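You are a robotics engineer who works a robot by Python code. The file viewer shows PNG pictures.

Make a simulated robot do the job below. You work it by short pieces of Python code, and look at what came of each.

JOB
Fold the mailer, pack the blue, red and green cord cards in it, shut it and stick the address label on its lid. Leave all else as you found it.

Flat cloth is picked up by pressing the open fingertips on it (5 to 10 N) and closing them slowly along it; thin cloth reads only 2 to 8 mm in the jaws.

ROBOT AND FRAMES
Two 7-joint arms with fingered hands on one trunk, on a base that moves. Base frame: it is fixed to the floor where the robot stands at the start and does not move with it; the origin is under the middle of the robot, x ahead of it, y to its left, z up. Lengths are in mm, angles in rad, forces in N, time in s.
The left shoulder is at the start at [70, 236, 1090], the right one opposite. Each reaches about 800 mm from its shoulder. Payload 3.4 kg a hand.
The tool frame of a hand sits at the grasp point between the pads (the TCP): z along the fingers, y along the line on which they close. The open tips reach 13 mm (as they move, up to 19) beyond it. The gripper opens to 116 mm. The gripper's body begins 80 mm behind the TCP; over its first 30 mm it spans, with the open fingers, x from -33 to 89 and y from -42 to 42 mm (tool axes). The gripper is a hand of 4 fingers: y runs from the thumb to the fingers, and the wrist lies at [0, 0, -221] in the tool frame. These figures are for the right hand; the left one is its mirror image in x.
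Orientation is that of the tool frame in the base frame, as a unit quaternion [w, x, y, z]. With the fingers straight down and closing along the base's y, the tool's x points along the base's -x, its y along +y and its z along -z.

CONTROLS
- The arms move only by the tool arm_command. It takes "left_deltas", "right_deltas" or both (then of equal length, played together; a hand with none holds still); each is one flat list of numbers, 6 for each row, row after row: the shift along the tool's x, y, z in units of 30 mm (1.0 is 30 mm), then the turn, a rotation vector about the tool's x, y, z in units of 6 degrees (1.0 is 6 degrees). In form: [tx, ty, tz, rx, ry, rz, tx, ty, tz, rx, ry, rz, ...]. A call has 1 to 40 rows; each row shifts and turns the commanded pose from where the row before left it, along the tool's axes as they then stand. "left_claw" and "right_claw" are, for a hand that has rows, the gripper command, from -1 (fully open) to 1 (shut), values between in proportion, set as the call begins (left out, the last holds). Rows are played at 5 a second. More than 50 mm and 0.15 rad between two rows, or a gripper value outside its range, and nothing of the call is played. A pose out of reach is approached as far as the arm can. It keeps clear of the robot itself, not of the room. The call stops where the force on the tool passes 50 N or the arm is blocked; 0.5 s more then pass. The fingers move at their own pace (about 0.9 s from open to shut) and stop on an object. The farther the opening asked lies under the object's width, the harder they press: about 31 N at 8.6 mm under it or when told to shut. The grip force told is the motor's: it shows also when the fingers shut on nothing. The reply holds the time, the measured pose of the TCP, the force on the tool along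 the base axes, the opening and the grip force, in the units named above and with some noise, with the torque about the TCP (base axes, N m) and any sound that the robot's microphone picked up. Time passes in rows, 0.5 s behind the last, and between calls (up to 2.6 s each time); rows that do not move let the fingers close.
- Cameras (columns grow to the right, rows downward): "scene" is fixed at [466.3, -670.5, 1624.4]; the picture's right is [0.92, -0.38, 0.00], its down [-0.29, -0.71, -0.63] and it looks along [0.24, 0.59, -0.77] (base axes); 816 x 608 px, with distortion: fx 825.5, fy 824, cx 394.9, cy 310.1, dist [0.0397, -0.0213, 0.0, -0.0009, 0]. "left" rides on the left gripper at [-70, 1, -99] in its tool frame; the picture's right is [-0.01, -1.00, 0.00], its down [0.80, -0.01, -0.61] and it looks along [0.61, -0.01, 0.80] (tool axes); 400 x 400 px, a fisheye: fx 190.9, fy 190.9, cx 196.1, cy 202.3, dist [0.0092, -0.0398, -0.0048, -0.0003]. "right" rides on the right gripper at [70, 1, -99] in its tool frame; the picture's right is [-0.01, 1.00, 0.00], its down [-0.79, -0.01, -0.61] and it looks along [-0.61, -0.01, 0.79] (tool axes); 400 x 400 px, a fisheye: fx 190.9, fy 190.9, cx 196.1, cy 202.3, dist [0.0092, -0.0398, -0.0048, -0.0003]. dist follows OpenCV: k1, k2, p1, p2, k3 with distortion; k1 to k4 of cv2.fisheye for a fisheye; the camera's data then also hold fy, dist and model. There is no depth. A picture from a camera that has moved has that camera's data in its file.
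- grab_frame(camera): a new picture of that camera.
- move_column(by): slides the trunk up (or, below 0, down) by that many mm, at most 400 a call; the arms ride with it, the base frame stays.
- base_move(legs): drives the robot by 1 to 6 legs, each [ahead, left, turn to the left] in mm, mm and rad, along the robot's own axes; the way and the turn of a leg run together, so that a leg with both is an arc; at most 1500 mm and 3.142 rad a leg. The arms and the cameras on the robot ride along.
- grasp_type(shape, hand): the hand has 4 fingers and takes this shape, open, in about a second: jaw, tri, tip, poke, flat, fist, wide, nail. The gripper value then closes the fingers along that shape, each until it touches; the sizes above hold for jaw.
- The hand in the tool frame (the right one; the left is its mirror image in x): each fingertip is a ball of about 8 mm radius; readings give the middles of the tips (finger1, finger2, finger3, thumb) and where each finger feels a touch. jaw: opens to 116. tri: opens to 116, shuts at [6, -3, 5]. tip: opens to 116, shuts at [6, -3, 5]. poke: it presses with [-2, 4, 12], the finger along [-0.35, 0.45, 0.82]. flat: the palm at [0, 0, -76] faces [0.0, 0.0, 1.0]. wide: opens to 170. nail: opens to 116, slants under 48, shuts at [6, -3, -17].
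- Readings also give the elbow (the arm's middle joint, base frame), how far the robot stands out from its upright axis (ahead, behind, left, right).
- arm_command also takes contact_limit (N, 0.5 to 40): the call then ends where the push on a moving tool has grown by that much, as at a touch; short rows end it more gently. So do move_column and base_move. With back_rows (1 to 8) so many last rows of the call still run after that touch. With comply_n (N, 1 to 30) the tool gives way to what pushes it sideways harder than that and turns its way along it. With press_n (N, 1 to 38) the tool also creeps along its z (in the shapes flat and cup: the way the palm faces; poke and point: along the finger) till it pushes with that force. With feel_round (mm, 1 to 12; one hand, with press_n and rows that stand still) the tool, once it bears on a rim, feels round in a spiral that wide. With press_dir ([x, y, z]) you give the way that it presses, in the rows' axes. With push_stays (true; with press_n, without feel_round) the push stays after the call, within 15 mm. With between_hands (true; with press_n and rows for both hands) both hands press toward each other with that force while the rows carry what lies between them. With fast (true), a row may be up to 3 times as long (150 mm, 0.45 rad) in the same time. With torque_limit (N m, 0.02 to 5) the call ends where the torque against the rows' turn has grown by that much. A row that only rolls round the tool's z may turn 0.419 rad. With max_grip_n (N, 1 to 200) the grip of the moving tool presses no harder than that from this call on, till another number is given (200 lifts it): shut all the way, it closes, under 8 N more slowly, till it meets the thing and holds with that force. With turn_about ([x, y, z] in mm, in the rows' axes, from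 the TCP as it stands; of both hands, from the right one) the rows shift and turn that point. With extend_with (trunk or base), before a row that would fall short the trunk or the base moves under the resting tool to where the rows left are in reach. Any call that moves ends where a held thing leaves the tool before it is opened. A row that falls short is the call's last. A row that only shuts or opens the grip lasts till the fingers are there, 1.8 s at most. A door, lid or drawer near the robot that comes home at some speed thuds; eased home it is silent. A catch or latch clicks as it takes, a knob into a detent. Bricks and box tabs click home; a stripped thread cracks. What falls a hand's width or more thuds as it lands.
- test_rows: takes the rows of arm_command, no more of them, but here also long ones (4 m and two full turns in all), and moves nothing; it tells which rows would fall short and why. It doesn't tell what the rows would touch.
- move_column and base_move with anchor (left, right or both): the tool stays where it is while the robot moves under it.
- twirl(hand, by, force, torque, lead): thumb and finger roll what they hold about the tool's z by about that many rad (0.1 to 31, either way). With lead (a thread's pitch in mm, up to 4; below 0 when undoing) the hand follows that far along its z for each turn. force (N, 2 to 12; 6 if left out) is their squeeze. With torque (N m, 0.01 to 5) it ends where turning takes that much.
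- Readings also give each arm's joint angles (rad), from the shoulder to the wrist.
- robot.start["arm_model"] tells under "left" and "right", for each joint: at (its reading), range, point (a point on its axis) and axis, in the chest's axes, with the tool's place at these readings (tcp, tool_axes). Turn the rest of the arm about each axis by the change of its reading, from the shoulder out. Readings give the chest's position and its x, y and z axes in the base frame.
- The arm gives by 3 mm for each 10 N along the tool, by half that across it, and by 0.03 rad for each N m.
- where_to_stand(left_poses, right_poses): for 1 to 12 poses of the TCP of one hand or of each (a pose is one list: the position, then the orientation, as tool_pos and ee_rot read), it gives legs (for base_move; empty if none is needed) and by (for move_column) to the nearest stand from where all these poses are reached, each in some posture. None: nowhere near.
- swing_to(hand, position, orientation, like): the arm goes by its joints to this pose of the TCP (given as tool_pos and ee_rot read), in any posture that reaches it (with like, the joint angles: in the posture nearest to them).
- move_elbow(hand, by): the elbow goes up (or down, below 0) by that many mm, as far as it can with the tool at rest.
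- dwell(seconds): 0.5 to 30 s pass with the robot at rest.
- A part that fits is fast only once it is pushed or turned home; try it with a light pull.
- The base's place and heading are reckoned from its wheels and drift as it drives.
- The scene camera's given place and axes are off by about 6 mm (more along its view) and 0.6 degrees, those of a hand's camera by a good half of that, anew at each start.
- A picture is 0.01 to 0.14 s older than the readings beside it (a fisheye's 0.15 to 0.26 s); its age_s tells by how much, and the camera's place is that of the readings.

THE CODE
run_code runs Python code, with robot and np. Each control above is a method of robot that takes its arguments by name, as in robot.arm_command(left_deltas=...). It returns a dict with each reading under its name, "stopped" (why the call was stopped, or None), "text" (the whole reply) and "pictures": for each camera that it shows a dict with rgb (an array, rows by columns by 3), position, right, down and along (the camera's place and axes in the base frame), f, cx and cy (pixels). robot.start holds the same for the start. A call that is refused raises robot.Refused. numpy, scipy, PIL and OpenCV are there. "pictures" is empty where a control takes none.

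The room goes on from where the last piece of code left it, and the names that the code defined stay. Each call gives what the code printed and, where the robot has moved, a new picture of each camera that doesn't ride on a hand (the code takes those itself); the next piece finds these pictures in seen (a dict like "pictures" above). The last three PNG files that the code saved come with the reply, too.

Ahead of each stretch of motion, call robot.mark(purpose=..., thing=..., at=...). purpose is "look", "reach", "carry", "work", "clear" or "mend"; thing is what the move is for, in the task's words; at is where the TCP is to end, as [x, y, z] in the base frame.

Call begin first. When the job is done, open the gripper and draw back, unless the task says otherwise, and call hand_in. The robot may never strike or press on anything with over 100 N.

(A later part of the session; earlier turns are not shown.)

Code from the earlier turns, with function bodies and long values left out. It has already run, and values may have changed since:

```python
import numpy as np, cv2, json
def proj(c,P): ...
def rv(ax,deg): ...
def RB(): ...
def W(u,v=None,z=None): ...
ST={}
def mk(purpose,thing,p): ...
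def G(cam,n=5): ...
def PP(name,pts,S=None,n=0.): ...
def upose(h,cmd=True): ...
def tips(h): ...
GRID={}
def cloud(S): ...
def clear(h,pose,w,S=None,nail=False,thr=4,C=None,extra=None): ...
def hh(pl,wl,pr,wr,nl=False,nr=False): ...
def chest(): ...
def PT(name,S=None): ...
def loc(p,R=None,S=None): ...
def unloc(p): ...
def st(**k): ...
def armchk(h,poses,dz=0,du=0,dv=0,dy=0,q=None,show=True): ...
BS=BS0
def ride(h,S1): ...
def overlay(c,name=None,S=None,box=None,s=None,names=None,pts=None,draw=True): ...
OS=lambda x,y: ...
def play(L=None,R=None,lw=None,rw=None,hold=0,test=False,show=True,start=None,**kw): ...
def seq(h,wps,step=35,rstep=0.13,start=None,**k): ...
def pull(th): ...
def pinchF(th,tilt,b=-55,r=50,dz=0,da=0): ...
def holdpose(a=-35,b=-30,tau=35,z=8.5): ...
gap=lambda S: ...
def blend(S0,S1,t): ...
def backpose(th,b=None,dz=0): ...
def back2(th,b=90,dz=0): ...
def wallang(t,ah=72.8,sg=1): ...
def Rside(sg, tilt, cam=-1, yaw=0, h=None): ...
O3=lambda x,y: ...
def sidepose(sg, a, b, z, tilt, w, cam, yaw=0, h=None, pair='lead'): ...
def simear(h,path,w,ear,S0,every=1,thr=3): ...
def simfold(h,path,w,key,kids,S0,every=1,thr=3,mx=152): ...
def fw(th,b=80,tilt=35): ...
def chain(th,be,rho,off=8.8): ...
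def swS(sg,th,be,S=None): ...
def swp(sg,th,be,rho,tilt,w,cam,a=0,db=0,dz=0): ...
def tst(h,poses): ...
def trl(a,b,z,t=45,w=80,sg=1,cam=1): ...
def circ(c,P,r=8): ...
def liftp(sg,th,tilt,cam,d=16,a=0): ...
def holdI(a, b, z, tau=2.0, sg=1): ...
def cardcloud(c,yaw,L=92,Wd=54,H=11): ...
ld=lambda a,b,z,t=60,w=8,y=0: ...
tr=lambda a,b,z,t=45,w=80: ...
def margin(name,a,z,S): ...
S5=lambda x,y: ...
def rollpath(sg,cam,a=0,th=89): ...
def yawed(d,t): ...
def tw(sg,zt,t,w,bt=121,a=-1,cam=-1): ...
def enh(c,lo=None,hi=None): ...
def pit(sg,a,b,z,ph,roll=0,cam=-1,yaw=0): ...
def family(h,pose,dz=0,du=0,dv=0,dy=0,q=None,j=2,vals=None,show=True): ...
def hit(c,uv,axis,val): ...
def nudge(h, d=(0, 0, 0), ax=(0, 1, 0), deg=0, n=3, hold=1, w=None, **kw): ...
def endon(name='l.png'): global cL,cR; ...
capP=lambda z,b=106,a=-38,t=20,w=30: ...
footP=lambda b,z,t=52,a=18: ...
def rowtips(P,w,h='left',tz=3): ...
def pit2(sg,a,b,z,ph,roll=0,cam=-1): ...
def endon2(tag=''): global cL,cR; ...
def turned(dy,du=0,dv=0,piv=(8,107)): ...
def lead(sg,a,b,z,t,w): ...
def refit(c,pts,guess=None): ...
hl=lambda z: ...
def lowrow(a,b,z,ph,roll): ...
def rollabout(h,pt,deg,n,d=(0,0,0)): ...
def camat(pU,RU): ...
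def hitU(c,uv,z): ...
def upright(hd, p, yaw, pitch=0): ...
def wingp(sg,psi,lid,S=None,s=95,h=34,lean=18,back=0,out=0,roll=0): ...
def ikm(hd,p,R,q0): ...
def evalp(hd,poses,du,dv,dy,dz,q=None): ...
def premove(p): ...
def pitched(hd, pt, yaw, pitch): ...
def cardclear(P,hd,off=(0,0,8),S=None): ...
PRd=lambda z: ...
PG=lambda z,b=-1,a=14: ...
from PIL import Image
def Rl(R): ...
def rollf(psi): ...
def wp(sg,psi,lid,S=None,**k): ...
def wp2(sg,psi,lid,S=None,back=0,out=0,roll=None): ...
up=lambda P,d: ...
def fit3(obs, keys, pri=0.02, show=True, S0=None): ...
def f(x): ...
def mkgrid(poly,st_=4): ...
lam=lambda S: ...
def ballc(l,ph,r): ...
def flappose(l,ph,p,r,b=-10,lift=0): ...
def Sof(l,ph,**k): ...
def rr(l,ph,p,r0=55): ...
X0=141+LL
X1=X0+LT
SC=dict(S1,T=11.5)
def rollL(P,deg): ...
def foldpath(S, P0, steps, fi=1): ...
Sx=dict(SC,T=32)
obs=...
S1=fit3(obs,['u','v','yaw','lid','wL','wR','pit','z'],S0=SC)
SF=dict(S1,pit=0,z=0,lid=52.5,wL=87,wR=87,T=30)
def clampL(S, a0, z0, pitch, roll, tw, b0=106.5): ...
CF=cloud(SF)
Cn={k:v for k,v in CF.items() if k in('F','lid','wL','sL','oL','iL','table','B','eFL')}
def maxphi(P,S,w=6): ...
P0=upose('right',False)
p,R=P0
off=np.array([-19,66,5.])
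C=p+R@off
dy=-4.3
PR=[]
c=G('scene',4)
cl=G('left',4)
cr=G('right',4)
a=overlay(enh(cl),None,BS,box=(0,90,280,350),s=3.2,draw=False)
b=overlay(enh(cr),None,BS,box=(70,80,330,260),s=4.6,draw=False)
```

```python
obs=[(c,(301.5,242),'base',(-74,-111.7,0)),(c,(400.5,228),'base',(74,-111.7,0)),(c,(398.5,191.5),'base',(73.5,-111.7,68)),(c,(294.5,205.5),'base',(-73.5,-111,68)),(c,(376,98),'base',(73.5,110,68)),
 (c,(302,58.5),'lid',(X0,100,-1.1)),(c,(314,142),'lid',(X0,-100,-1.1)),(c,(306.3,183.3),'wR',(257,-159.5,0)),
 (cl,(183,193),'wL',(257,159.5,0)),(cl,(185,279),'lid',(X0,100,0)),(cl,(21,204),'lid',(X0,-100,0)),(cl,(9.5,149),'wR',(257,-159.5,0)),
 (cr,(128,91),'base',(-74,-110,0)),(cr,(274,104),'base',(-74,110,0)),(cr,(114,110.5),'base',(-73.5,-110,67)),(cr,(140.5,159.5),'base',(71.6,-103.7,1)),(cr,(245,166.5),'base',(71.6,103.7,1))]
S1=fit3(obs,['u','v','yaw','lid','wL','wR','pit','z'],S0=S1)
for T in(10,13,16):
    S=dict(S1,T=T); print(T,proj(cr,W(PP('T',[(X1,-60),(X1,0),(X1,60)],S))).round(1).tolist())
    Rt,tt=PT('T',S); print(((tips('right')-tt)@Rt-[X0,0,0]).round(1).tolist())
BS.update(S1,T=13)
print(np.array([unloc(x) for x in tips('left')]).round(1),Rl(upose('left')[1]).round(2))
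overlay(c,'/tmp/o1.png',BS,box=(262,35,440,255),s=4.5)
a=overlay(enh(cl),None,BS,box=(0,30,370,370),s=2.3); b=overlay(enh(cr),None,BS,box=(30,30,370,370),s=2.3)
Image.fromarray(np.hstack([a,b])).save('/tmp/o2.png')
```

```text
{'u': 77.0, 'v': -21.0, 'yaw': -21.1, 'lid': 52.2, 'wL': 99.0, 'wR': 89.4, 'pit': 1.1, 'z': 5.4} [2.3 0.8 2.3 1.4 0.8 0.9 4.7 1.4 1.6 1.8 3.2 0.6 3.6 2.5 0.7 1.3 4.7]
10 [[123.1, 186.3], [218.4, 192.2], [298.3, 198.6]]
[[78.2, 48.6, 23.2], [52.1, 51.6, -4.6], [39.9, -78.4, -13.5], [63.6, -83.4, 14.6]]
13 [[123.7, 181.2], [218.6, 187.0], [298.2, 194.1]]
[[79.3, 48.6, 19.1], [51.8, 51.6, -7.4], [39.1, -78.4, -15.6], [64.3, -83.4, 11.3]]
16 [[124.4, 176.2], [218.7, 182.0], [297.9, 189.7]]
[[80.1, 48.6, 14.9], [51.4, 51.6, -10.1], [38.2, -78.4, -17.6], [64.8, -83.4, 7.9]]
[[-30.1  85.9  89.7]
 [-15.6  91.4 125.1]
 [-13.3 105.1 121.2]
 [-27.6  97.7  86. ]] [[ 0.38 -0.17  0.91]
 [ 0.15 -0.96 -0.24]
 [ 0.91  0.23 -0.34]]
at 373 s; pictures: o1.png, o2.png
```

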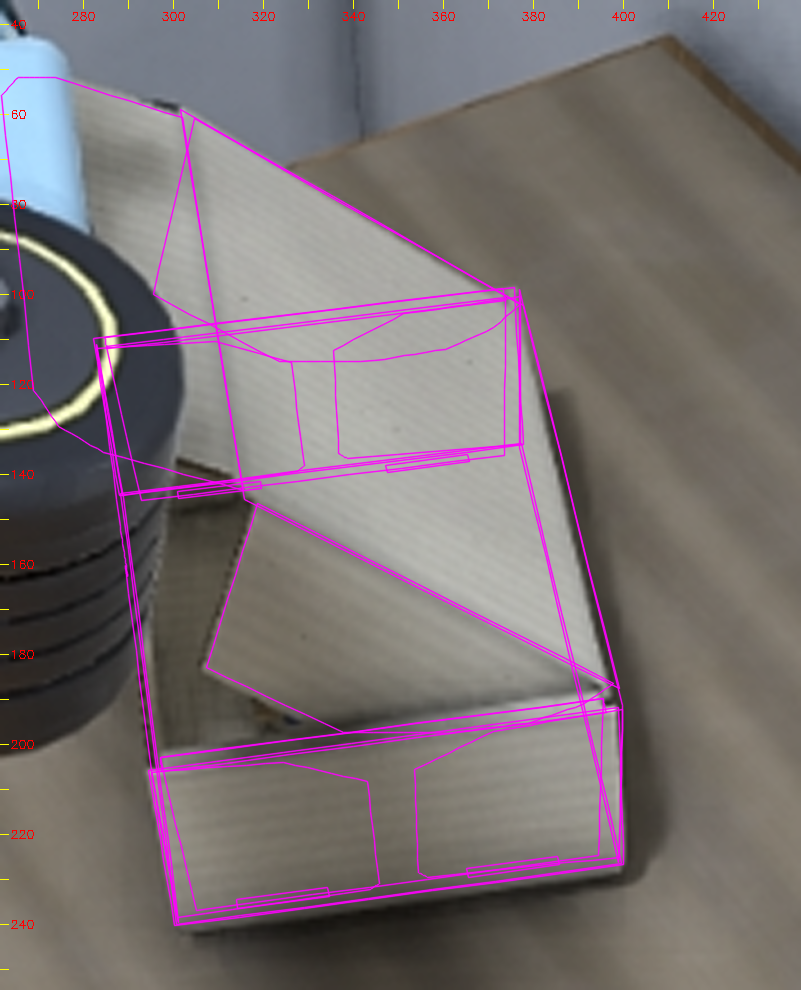

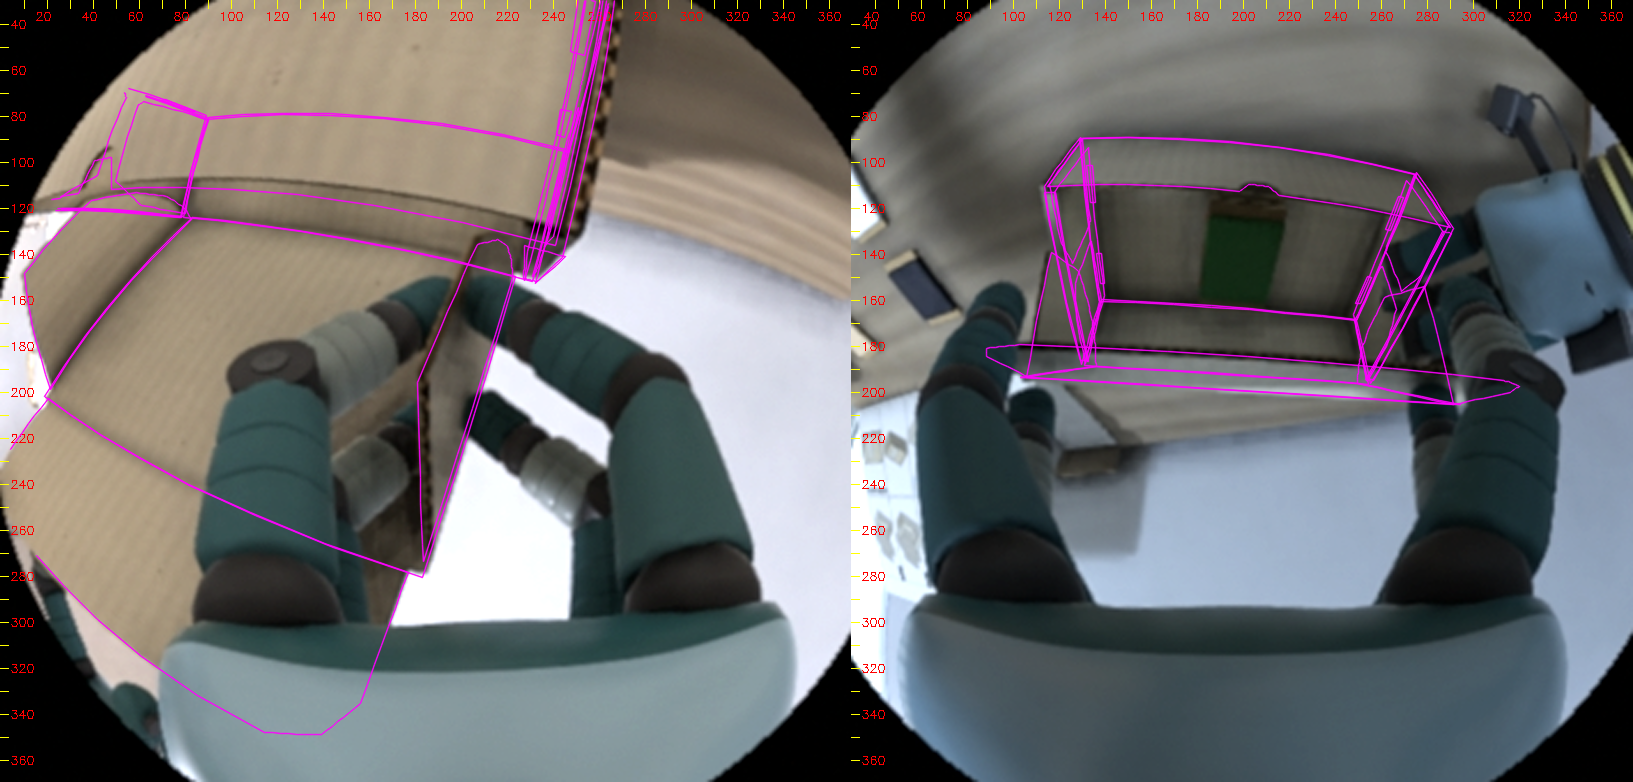

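```python
SF=dict(BS,pit=0,z=0,lid=52.5,wL=87,wR=87,T=13); SF['v']+=1.5; SF['u']+=0.6
CF=cloud(SF); Cn={k:v for k,v in CF.items() if k in('F','lid','wL','sL','oL','iL','table','B','eFL')}
def info(P,S=None):
    S=S or SF; R_,t_=PT('wL',S); q=(P[0]+P[1]@np.array([19,0,5.])-t_)@R_; ql=(P[0]+P[1]@np.array([-19,0,5.])-t_)@R_
    return 'up',(q-[141,99.5,0]).round(),'low',(ql-[141,99.5,0]).round(),maxphi(P,S),[x for x in clear('left',P,8,S,thr=6,C=Cn) if x[1] in('F','lid','table','B') or x[2][-1]!='d'][:4]
for a0 in(-14,-6):
  for pitch,roll in((68,22),(68,26),(72,22),(72,26)):
    for tw in(-6,6):
        P=clampL(SF,a0,63.5,pitch,roll,tw); print(a0,pitch,roll,tw,*info(P))
P=clampL(SF,-10,63.5,70,25,-6); print(tst('left',[P])); armchk('left',[P])
BSs=dict(BS); BS.update(SF)
ps=[(f'{ph}',flappose(l,ph,p,r,b=-5)) for l,ph,p,r in((40,13,15,54),(40,45,28,51),(40,70,40,49),(35,98,55,46),(26,105,60,45),(22,104,60,45))]
print(evalp('right',ps,0,0,0,0)); print(tst('right',[x[1] for x in ps]))
BS.update(BSs)
```

```text
-14 68 22 -6 up [76. 25. -9.] low [66. 62. -4.] (72, 'f2p') [(-4.6, 'wL', 'f2m'), (-0.9, 'wL', 'f2p'), (2.2, 'wL', 'f1m'), (3.2, 'iL', 'f1m')]
-14 68 22 6 up [79. 26. -2.] low [66. 62. -4.] (69, 'f2p') [(1.9, 'iL', 'f1m'), (1.9, 'sL', 'f1m'), (3.0, 'wL', 'f2m'), (3.9, 'F', 'f1p')]
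-14 68 26 -6 up [76. 25. -9.] low [66. 62. -4.] (81, 'f2p') [(-5.8, 'wL', 'f2m'), (-3.2, 'wL', 'f2p'), (0.9, 'wL', 'f1m'), (2.0, 'iL', 'f1m')]
-14 68 26 6 up [79. 26. -2.] low [66. 62. -4.] (75, 'f2p') [(0.3, 'iL', 'f1m'), (0.3, 'sL', 'f1m'), (1.2, 'wL', 'f2m'), (3.8, 'F', 'f1p')]
-14 72 22 -6 up [79. 26. -9.] low [66. 62. -4.] (75, 'f2p') [(-4.6, 'wL', 'f2m'), (1.1, 'wL', 'f2p'), (2.7, 'iL', 'f1m'), (2.7, 'sL', 'f1m')]
-14 72 22 6 up [81. 27. -2.] low [66. 62. -4.] (72, 'f2p') [(-0.1, 'F', 'f1p'), (1.8, 'iL', 'f1m'), (1.8, 'sL', 'f1m'), (2.9, 'F', 'f1m')]
-14 72 26 -6 up [78. 26. -9.] low [66. 62. -4.] (81, 'f2p') [(-6.2, 'wL', 'f2m'), (-1.1, 'wL', 'f2p'), (1.2, 'iL', 'f1m'), (1.2, 'sL', 'f1m')]
-14 72 26 6 up [82. 27. -2.] low [66. 62. -4.] (78, 'f2p') [(-0.2, 'F', 'f1p'), (0.2, 'iL', 'f1m'), (0.2, 'sL', 'f1m'), (1.3, 'wL', 'f2m')]
-6 68 22 -6 up [ 70.  20. -10.] low [60. 56. -4.] (81, 'f2p') [(-5.5, 'wL', 'f2p'), (-5.0, 'wL', 'f2m'), (0.6, 'wL', 'f1m'), (3.3, 'iL', 'f1m')]
-6 68 22 6 up [73. 21. -2.] low [60. 56. -4.] (57, 'body') [(1.9, 'iL', 'f1m'), (1.9, 'sL', 'f1m'), (1.9, 'wL', 'f1m'), (2.6, 'wL', 'f2m')]
-6 68 26 -6 up [ 70.  20. -10.] low [60. 56. -4.] (87, 'f2p') [(-8.2, 'wL', 'f2p'), (-6.6, 'wL', 'f2m'), (-1.1, 'wL', 'f1m'), (1.8, 'wL', 'f1p')]
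-6 68 26 6 up [73. 21. -2.] low [60. 56. -4.] (78, 'f2p') [(-0.2, 'wL', 'f2p'), (0.4, 'iL', 'f1m'), (0.4, 'sL', 'f1m'), (0.6, 'wL', 'f1m')]
-6 72 22 -6 up [ 72.  21. -10.] low [60. 56. -4.] (81, 'f2p') [(-4.6, 'wL', 'f2m'), (-3.5, 'wL', 'f2p'), (0.8, 'wL', 'f1m'), (2.6, 'iL', 'f1m')]
-6 72 22 6 up [75. 22. -2.] low [60. 56. -4.] (75, 'f2p') [(1.9, 'iL', 'f1m'), (1.9, 'sL', 'f1m'), (2.5, 'iL', 'f1p'), (2.5, 'sL', 'f1p')]
-6 72 26 -6 up [72. 21. -9.] low [60. 56. -4.] (87, 'f2p') [(-6.1, 'wL', 'f2p'), (-6.0, 'wL', 'f2m'), (-0.7, 'wL', 'f1m'), (1.2, 'iL', 'f1m')]
-6 72 26 6 up [75. 22. -2.] low [60. 56. -4.] (81, 'f2p') [(0.2, 'iL', 'f1m'), (0.2, 'sL', 'f1m'), (0.9, 'iL', 'f1p'), (0.9, 'sL', 'f1p')]
every row is in reach
  e 0.0 [-0.02  0.58 -0.24  1.79 -1.77  0.53  0.96] elb [-314.  356.  163.] wr [-31. 241. 151.]
13:0.43(j2) | 45:0.37(j2) | 70:0.28(j2) | 98:0.20(j2) | 105:0.16(j6) | 104:0.16(j6)
every row is in reach
at 373 s; pictures: scene
```

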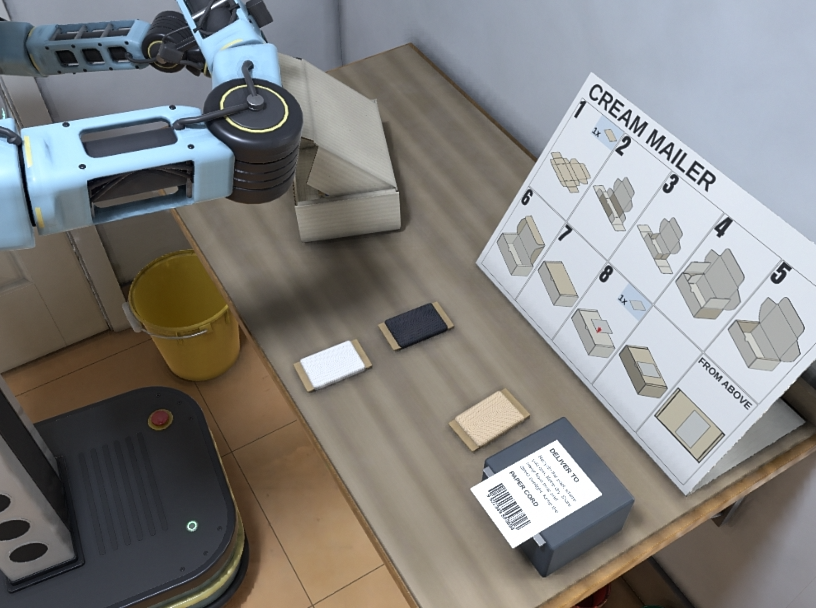

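```python
for a0 in(-30,-22,-15):
  for pitch in(68,72):
    for roll in(6,14):
        P=clampL(SF,a0,64,pitch,roll,5); print(a0,pitch,roll,*info(P),clear('left',P,36,SF,thr=5,C={'F':CF['F']})[:1])
```

```text
-30 68 6 up [90. 35. -2.] low [78. 71. -3.] (54, 'body') [(-1.2, 'F', 'f1p'), (-0.2, 'F', 'f1m')] [(-0.7, 'F', 'f1m')]
-30 68 14 up [91. 36. -2.] low [78. 71. -3.] (60, 'f2p') [(0.1, 'F', 'f1m'), (0.1, 'F', 'f1p'), (5.1, 'iL', 'f1m'), (5.1, 'sL', 'f1m')] [(-0.5, 'F', 'f1m')]
-30 72 6 up [93. 36. -2.] low [78. 71. -3.] (63, 'f2p') [(-4.1, 'F', 'f1p'), (-3.1, 'F', 'f1m')] [(-3.6, 'F', 'f1m')]
-30 72 14 up [93. 37. -2.] low [78. 71. -3.] (66, 'f2p') [(-2.9, 'F', 'f1m'), (-2.9, 'F', 'f1p'), (5.0, 'iL', 'f1m'), (5.0, 'sL', 'f1m')] [(-3.5, 'F', 'f1m')]
-22 68 6 up [84. 30. -2.] low [72. 66. -4.] (33, 'bbox') [(2.0, 'F', 'f1p'), (4.3, 'F', 'f1m')] [(1.1, 'F', 'f1p')]
-22 68 14 up [85. 30. -2.] low [72. 66. -4.] (51, 'body') [(1.8, 'F', 'f1p'), (2.9, 'F', 'f1m'), (5.1, 'iL', 'f1m'), (5.1, 'sL', 'f1m')] [(1.4, 'F', 'f1p')]
-22 72 6 up [87. 31. -2.] low [72. 66. -4.] (57, 'body') [(-1.5, 'F', 'f1p'), (1.9, 'F', 'f1m')] [(-2.2, 'F', 'f1p')]
-22 72 14 up [87. 31. -2.] low [72. 66. -4.] (66, 'f2p') [(-1.6, 'F', 'f1p'), (-0.2, 'F', 'f1m'), (5.0, 'iL', 'f1m'), (5.0, 'sL', 'f1m')] [(-2.1, 'F', 'f1p')]
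-15 68 6 up [79. 26. -2.] low [67. 62. -4.] (30, 'bbox') [(4.7, 'F', 'f1p')] [(4.0, 'F', 'f1p')]
-15 68 14 up [79. 26. -2.] low [67. 62. -4.] (51, 'body') [(4.6, 'F', 'f1p'), (5.1, 'iL', 'f1m'), (5.1, 'sL', 'f1m'), (5.5, 'wL', 'f2m')] [(3.8, 'F', 'f1p')]
-15 72 6 up [81. 27. -2.] low [67. 62. -4.] (39, 'bbox') [(0.9, 'F', 'f1p')] [(0.2, 'F', 'f1p')]
-15 72 14 up [82. 27. -2.] low [67. 62. -4.] (57, 'body') [(0.8, 'F', 'f1p'), (5.0, 'F', 'f1m'), (5.0, 'iL', 'f1m'), (5.0, 'sL', 'f1m')] [(-0.0, 'F', 'f1p')]
at 373 s; pictures: none, as the robot has not moved
```

```python
CL=clampL(SF,-19,64.5,69.5,20,5); print(*info(CL))
p,R=upose('left',False)
hi=(CL[0]+np.array([0,0,17.]),CL[1])
PL=[(p,R)]*2+seq('left',[hi,CL],step=8,rstep=0.06,start=(p,R),rnd=0.4)
for P in PL[1:]: print(unloc(P[0]).round(),clear('left',P,38,SF,thr=6)[:3])
print(tst('left',PL))
mk('mend','mailer lid wing',CL[0])
play(L=PL,lw=38,hold=1,start={'left':(p,R)})
c=G('scene',4); cl=G('left',4); cr=G('right',4)
overlay(c,'/tmp/o1.png',SF,box=(262,35,440,255),s=4.5)
a=overlay(enh(cl),None,SF,box=(0,30,370,370),s=2.3); b=overlay(enh(cr),None,SF,box=(30,30,370,370),s=2.3)
Image.fromarray(np.hstack([a,b])).save('/tmp/o2.png')
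```

```text
up [84. 29. -2.] low [70. 64. -4.] (66, 'f2p') [(2.1, 'F', 'f1p'), (2.9, 'iL', 'f1m'), (2.9, 'sL', 'f1m'), (3.3, 'F', 'f1m')]
[-25.  97. 106.] [(5.2, 'lid', 'f2d'), (5.5, 'oL', 'thd'), (5.5, 'sL', 'thd')]
[-24.  98. 106.] [(5.8, 'lid', 'f2d')]
[-23. 101. 105.] []
[-21. 103. 104.] []
[-19. 105. 102.] []
[-18. 108. 101.] []
[-17. 108.  95.] []
[-17. 108.  88.] [(5.6, 'F', 'f1p'), (5.9, 'F', 'f1m')]
[-17. 108.  84.] [(1.8, 'F', 'f1p'), (2.4, 'F', 'f1m')]
every row is in reach
t 376.9 stopped: None
  left U [99.6 84.3 84.1] z [ 0.7  -0.64 -0.32] y [-0.66 -0.75  0.04] F [0.5 1.6 0.5] w 38.7 g 0.0 elb [-295.  411.  216.]
  right U [-14.   -2.6 195.1] z [ 0.32 -0.08 -0.94] y [ 0.25  0.97 -0.  ] F [0.7 0.  1.6] w 115.9 g 0.2 elb [-140. -280.  352.]
  | right_touch: [-, [-13.6, 71.7, 10.1], -, -]
  | left joints allow a turn about the tool's z of: [5.236, -2.443]
at 377 s; pictures: scene, o1.png, o2.png
```

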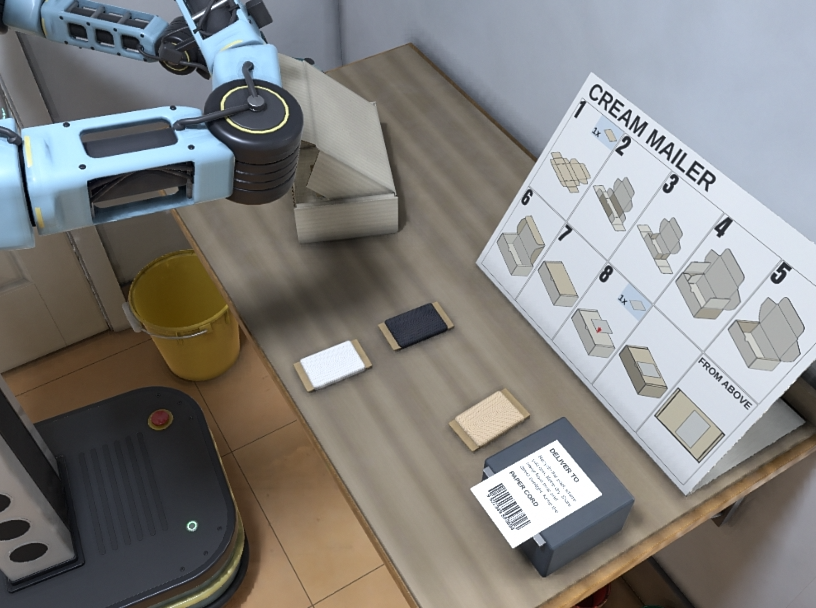

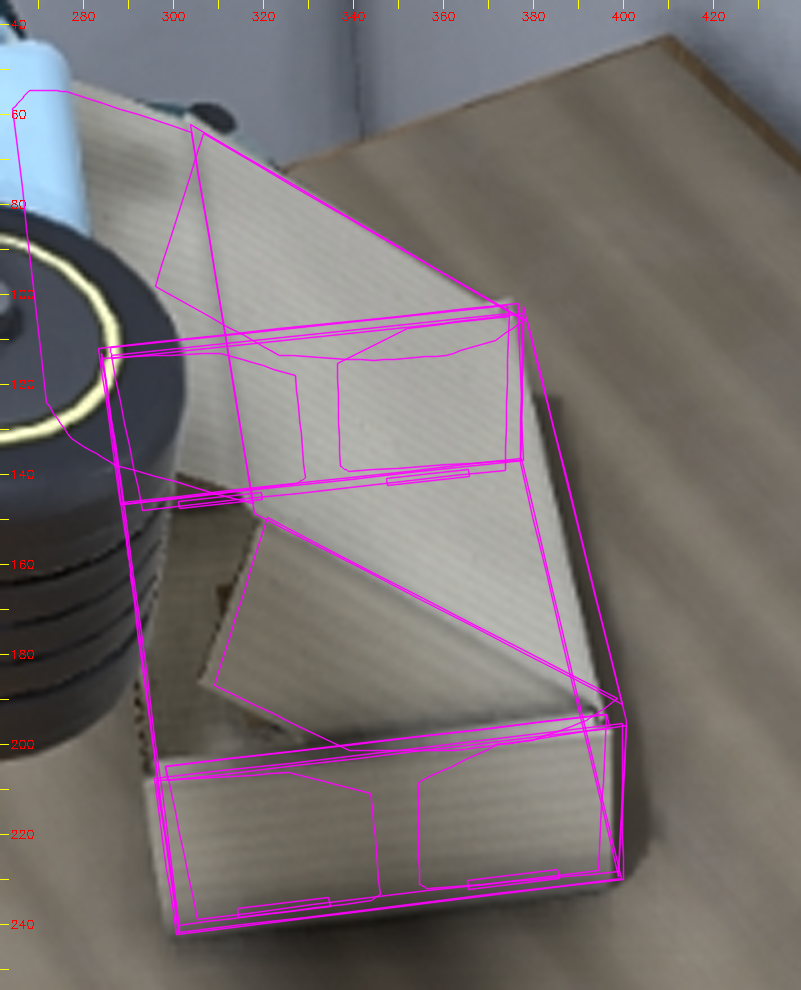

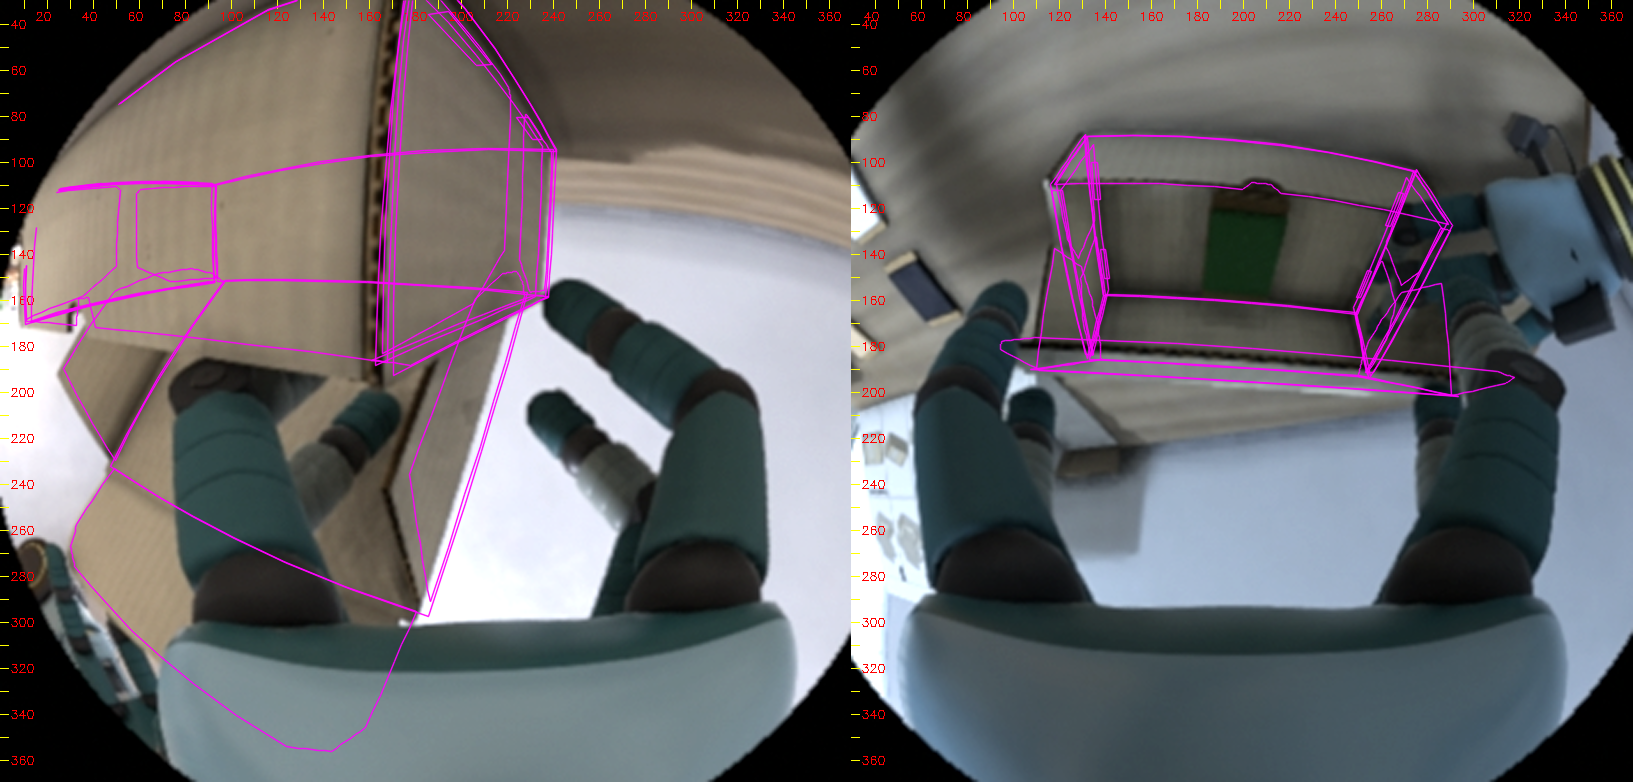

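```python
obs=[(c,(299.5,242.5),'base',(-74,-111.7,0)),(c,(398,232.5),'base',(74,-111.7,0)),(c,(397.5,197),'base',(73.5,-111.7,68)),(c,(293.5,207.5),'base',(-73.5,-111,68)),(c,(375,101),'base',(73.5,110,68)),
 (c,(303,60.5),'lid',(X0,100,-1.1)),(c,(316,146),'lid',(X0,-100,-1.1)),(c,(305.5,186.5),'wR',(257,-159.5,0)),
 (cl,(168,243),'wL',(257,159.5,0)),(cl,(181,302),'lid',(X0,100,0)),(cl,(47,232),'lid',(X0,-100,0)),(cl,(26,192),'wR',(257,-159.5,0)),(cl,(160,196),'base',(-73.9,108.5,67)),(cl,(240,95),'base',(73.5,111.7,0)),
 (cr,(129,87),'base',(-74,-110,0)),(cr,(274,103),'base',(-74,110,0)),(cr,(114.5,107.5),'base',(-73.5,-110,67))]
S1=fit3(obs,['u','v','yaw','lid','wL','wR','z'],S0=SF)
S2=fit3(obs[8:14],['u','v','z','lid','wL'],S0=S1)
for T in(13,16,19):
    S=dict(S1,T=T); print(T,proj(cr,W(PP('T',[(X1,-60),(X1,0),(X1,60)],S))).round(1).tolist())
    Rt,tt=PT('T',S); print(((tips('right')-tt)@Rt-[X0,0,0]).round(1).tolist())
for S in(S1,S2):
    Rb,tb=PT('base',S); print(((tips('left')-tb)@Rb).round(1).tolist())
b=overlay(enh(cr),'/tmp/o3.png',dict(S1,T=16),box=(70,80,330,260),s=4.6)
a=overlay(enh(cl),'/tmp/o2.png',dict(S2,T=16),box=(0,60,300,330),s=3.5)
```

```text
{'u': 74.2, 'v': -20.6, 'yaw': -21.4, 'lid': 52.3, 'wL': 89.3, 'wR': 88.5, 'z': 2.3} [2.2 2.3 0.8 1.3 1.7 0.2 1.9 1.7 1.1 1.4 3.9 1.2 0.8 1.3 0.8 2.3 0.7]
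{'u': 74.4, 'v': -21.0, 'z': 1.6, 'lid': 52.0, 'wL': 89.2} [1.4 2.  3.3 0.8 1.1 0.7]
13 [[125.4, 178.5], [218.5, 184.2], [296.7, 191.4]]
[[81.3, 48.2, 17.0], [54.2, 53.1, -9.6], [41.3, -78.7, -18.2], [66.7, -83.1, 9.3]]
16 [[126.1, 173.6], [218.6, 179.3], [296.4, 187.1]]
[[82.1, 48.2, 12.7], [53.6, 53.1, -12.5], [40.3, -78.7, -20.4], [67.1, -83.1, 5.8]]
19 [[126.8, 168.9], [218.7, 174.5], [296.1, 182.9]]
[[82.6, 48.2, 8.4], [52.9, 53.1, -15.3], [39.2, -78.7, -22.4], [67.3, -83.1, 2.2]]
[[-26.3, 82.6, 63.6], [-14.6, 78.9, 99.5], [5.1, 129.1, 96.9], [-7.3, 131.4, 61.4]]
[[-26.6, 82.8, 64.3], [-14.9, 79.1, 100.2], [4.7, 129.3, 97.7], [-7.6, 131.6, 62.1]]
at 377 s; pictures: o3.png, o2.png
```

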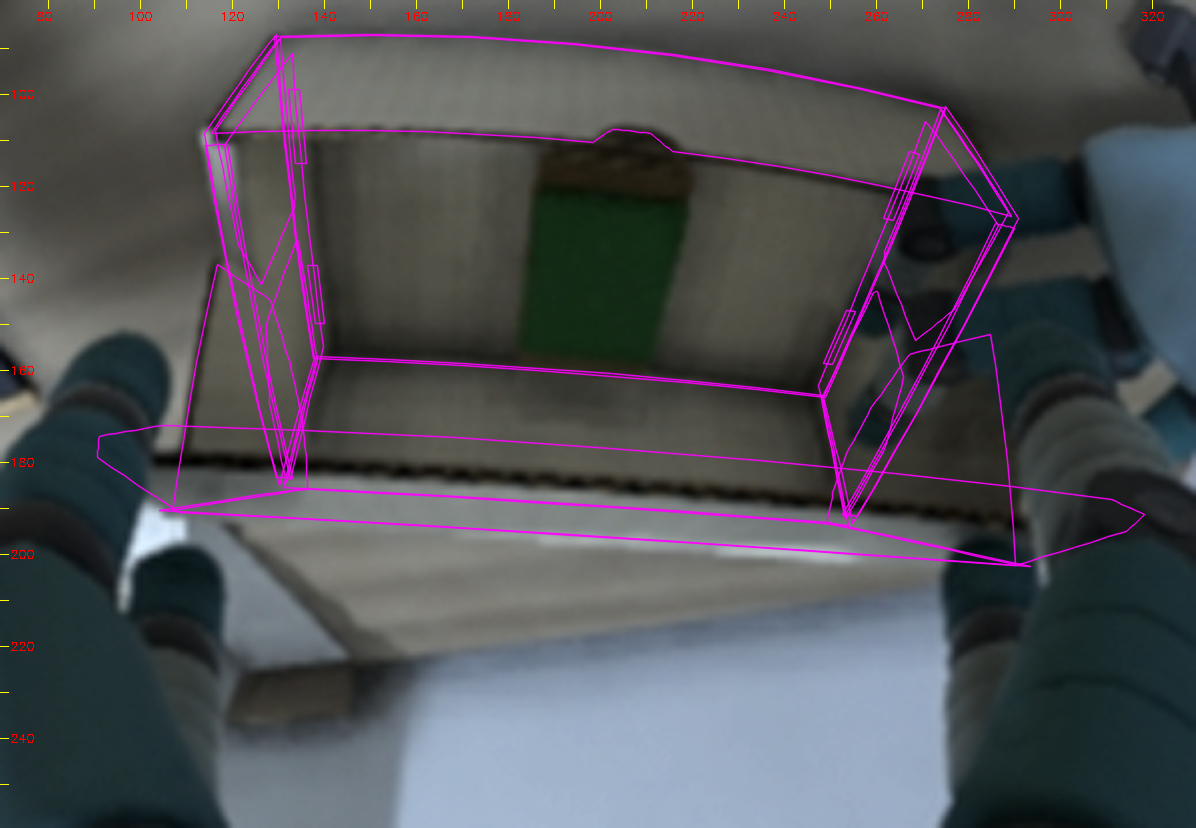

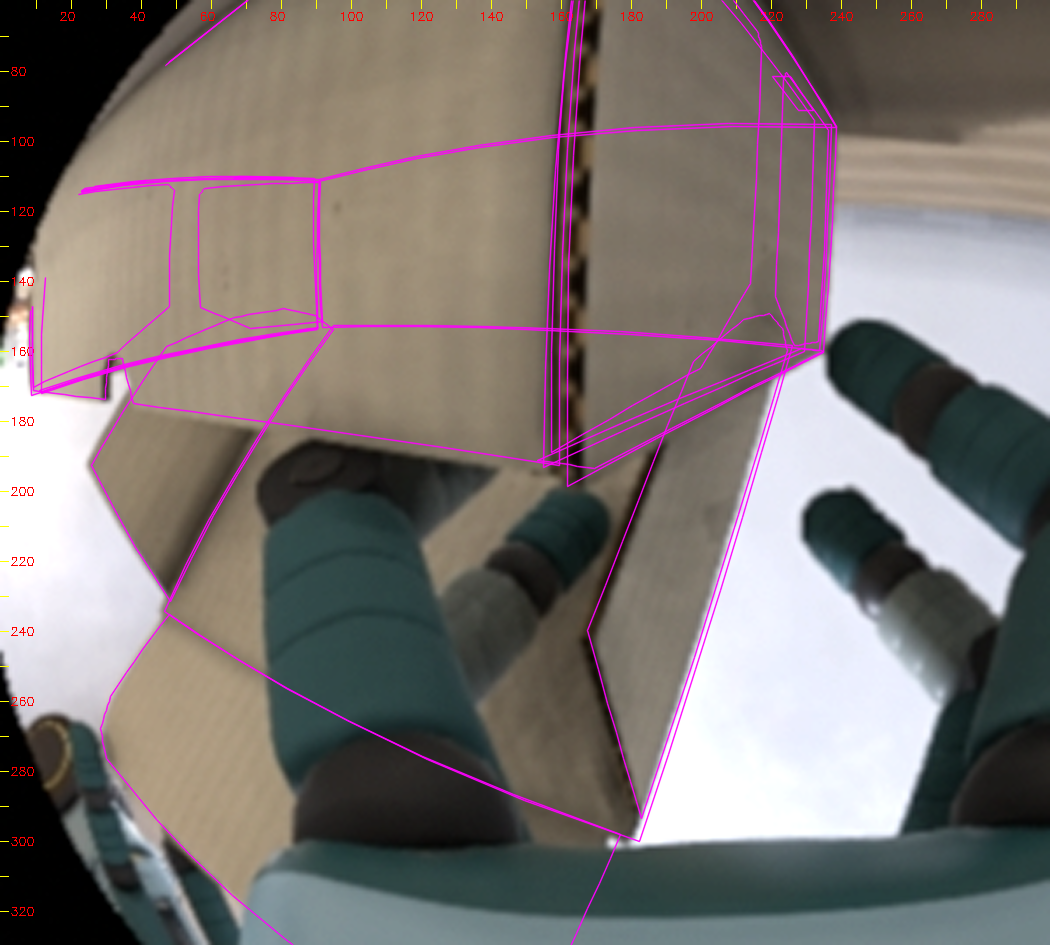

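```python
BS.update(S1,T=13)
P0=upose('right',False); p,R=P0; off=np.array([-19,66,5.]); C=p+R@off
Rt,tt=PT('T',BS); ax=Rt[:,1]
# rotation that takes the jaw line onto the crease direction
v=np.cross(R[:,1],ax); dang=np.degrees(np.arcsin(np.linalg.norm(v))); v/=np.linalg.norm(v); print(dang,v.round(2))
AL=[]
for t in(0.15,0.45,0.8,1): Rn=rv(v,dang*t)@R; AL.append((C-Rn@off,Rn))
steps=[(0,3,1),(0,9,3),(0,16,6),(0,23,9),(0,30,12),(0,37,15),(0,44,17),(0,51,19),(0,56,21),(0,58,22)]
FP=foldpath(BS,AL[-1],steps)
pL=upose('left',False)
for P,s_1 in zip(FP,steps):
    S=dict(BS,T=13+s_1[1]); print(S['T'],unloc(P[0]).round(),hh(pL,8,P,116),clear('right',P,116,S,thr=5)[:4],[x for x in clear('left',pL,8,S,thr=10) if x[1]=='T'][:1])
print(tst('right',AL+FP))
```

```text
7.092974795398732 [ 0.02 -0.01 -1.  ]
16 [-98. -13. 192.] (50.2, 'f1d') [(1.3, 'T', 'f2d'), (1.3, 'T', 'f3d')] []
22 [-101.  -13.  186.] (47.2, 'f1d') [(1.4, 'T', 'f2d'), (1.4, 'T', 'f3d')] []
29 [-103.  -13.  179.] (44.3, 'f1d') [(1.3, 'T', 'f2d'), (1.3, 'T', 'f3d')] []
36 [-104.  -13.  172.] (42.3, 'f1d') [(1.2, 'T', 'f2d'), (1.2, 'T', 'f3d')] []
43 [-104.  -13.  164.] (41.1, 'f2d') [(1.2, 'T', 'f2d'), (1.2, 'T', 'f3d')] []
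50 [-104.  -13.  157.] (37.6, 'f2d') [(1.2, 'T', 'f2d'), (1.2, 'T', 'f3d')] []
57 [-103.  -13.  150.] (34.9, 'f2d') [(1.3, 'T', 'f2d'), (1.3, 'T', 'f3d')] [(5.3, 'T', 'body')]
64 [-101.  -13.  144.] (33.0, 'f2d') [(1.4, 'T', 'f2d'), (1.4, 'T', 'f3d')] [(2.5, 'T', 'body')]
69 [-99. -13. 139.] (31.2, 'f2d') [(1.3, 'T', 'f2d'), (1.3, 'T', 'f3d')] [(4.1, 'T', 'f2p')]
71 [-98. -13. 137.] (30.0, 'f2d') [(1.3, 'T', 'f2d'), (1.3, 'T', 'f3d')] [(2.7, 'T', 'f2p')]
every row is in reach
at 377 s; pictures: scene
```

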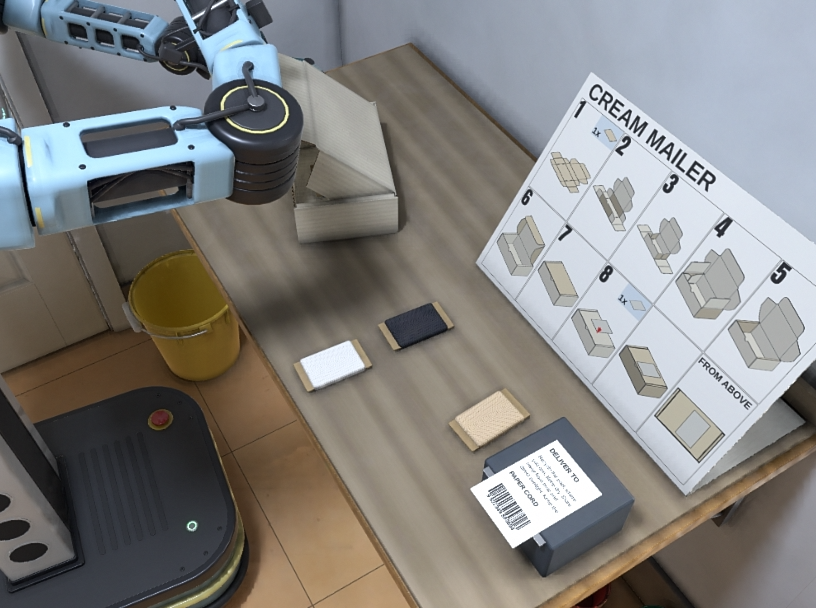

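```python
PR=AL+[AL[-1]]*2+FP
mk('work','mailer tuck flap',PR[-1][0])
play(L=[pL],R=PR,lw=0,hold=2,start={'left':pL,'right':P0},max_grip_n=18)
for h in('left','right'): print(h,(Rl(np.eye(3))@RB().T@np.array(ST.get(h+'_mean force',[0,0,0]))).round(2),ST[h+'_torque'])
c=G('scene',4); cl=G('left',4); cr=G('right',4)
Sx=dict(BS,T=64)
overlay(c,'/tmp/o1.png',Sx,box=(262,35,440,255),s=4.5)
a=overlay(enh(cl),None,Sx,box=(0,30,370,370),s=2.3); b=overlay(enh(cr),None,Sx,box=(30,30,370,370),s=2.3)
Image.fromarray(np.hstack([a,b])).save('/tmp/o2.png')
```

```text
t 380.9 stopped: None
  left U [101.6  84.2  83.7] z [ 0.7  -0.64 -0.32] y [-0.66 -0.75  0.04] F [ 0.5 -0.8 -0.4] w 9.8 g 18.1 elb [-292.  409.  213.]
  right U [-23.3   3.4 138.9] z [ 0.62 -0.24 -0.75] y [ 0.36  0.93 -0.  ] F [-1.9  0.6  3.7] w 115.8 g 0.0 elb [-137. -242.  369.]
  | left_mean force: [1.16, -0.31, 0.24]
  | left_touch: [[-16.0, 5.8, 3.7], [18.7, 4.5, 2.4], [19.2, 0.8, 5.4], [-17.5, -7.8, 5.6]]
  | right_mean force: [-2.05, -0.49, 3.89]
  | right_touch: [-, [-16.8, 65.9, 10.3], [-17.0, -66.3, 10.1], -]
  | left joints allow a turn about the tool's z of: [5.236, -2.443]
  | right joints allow a turn about the tool's z of: [2.793, -3.665]
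left [ 1.2  -0.03  0.24] [0.1, 0.07, 0.06]
right [-1.88 -0.96  3.89] [-0.05, -0.07, 0.0]
at 381 s; pictures: scene, o1.png, o2.png
```

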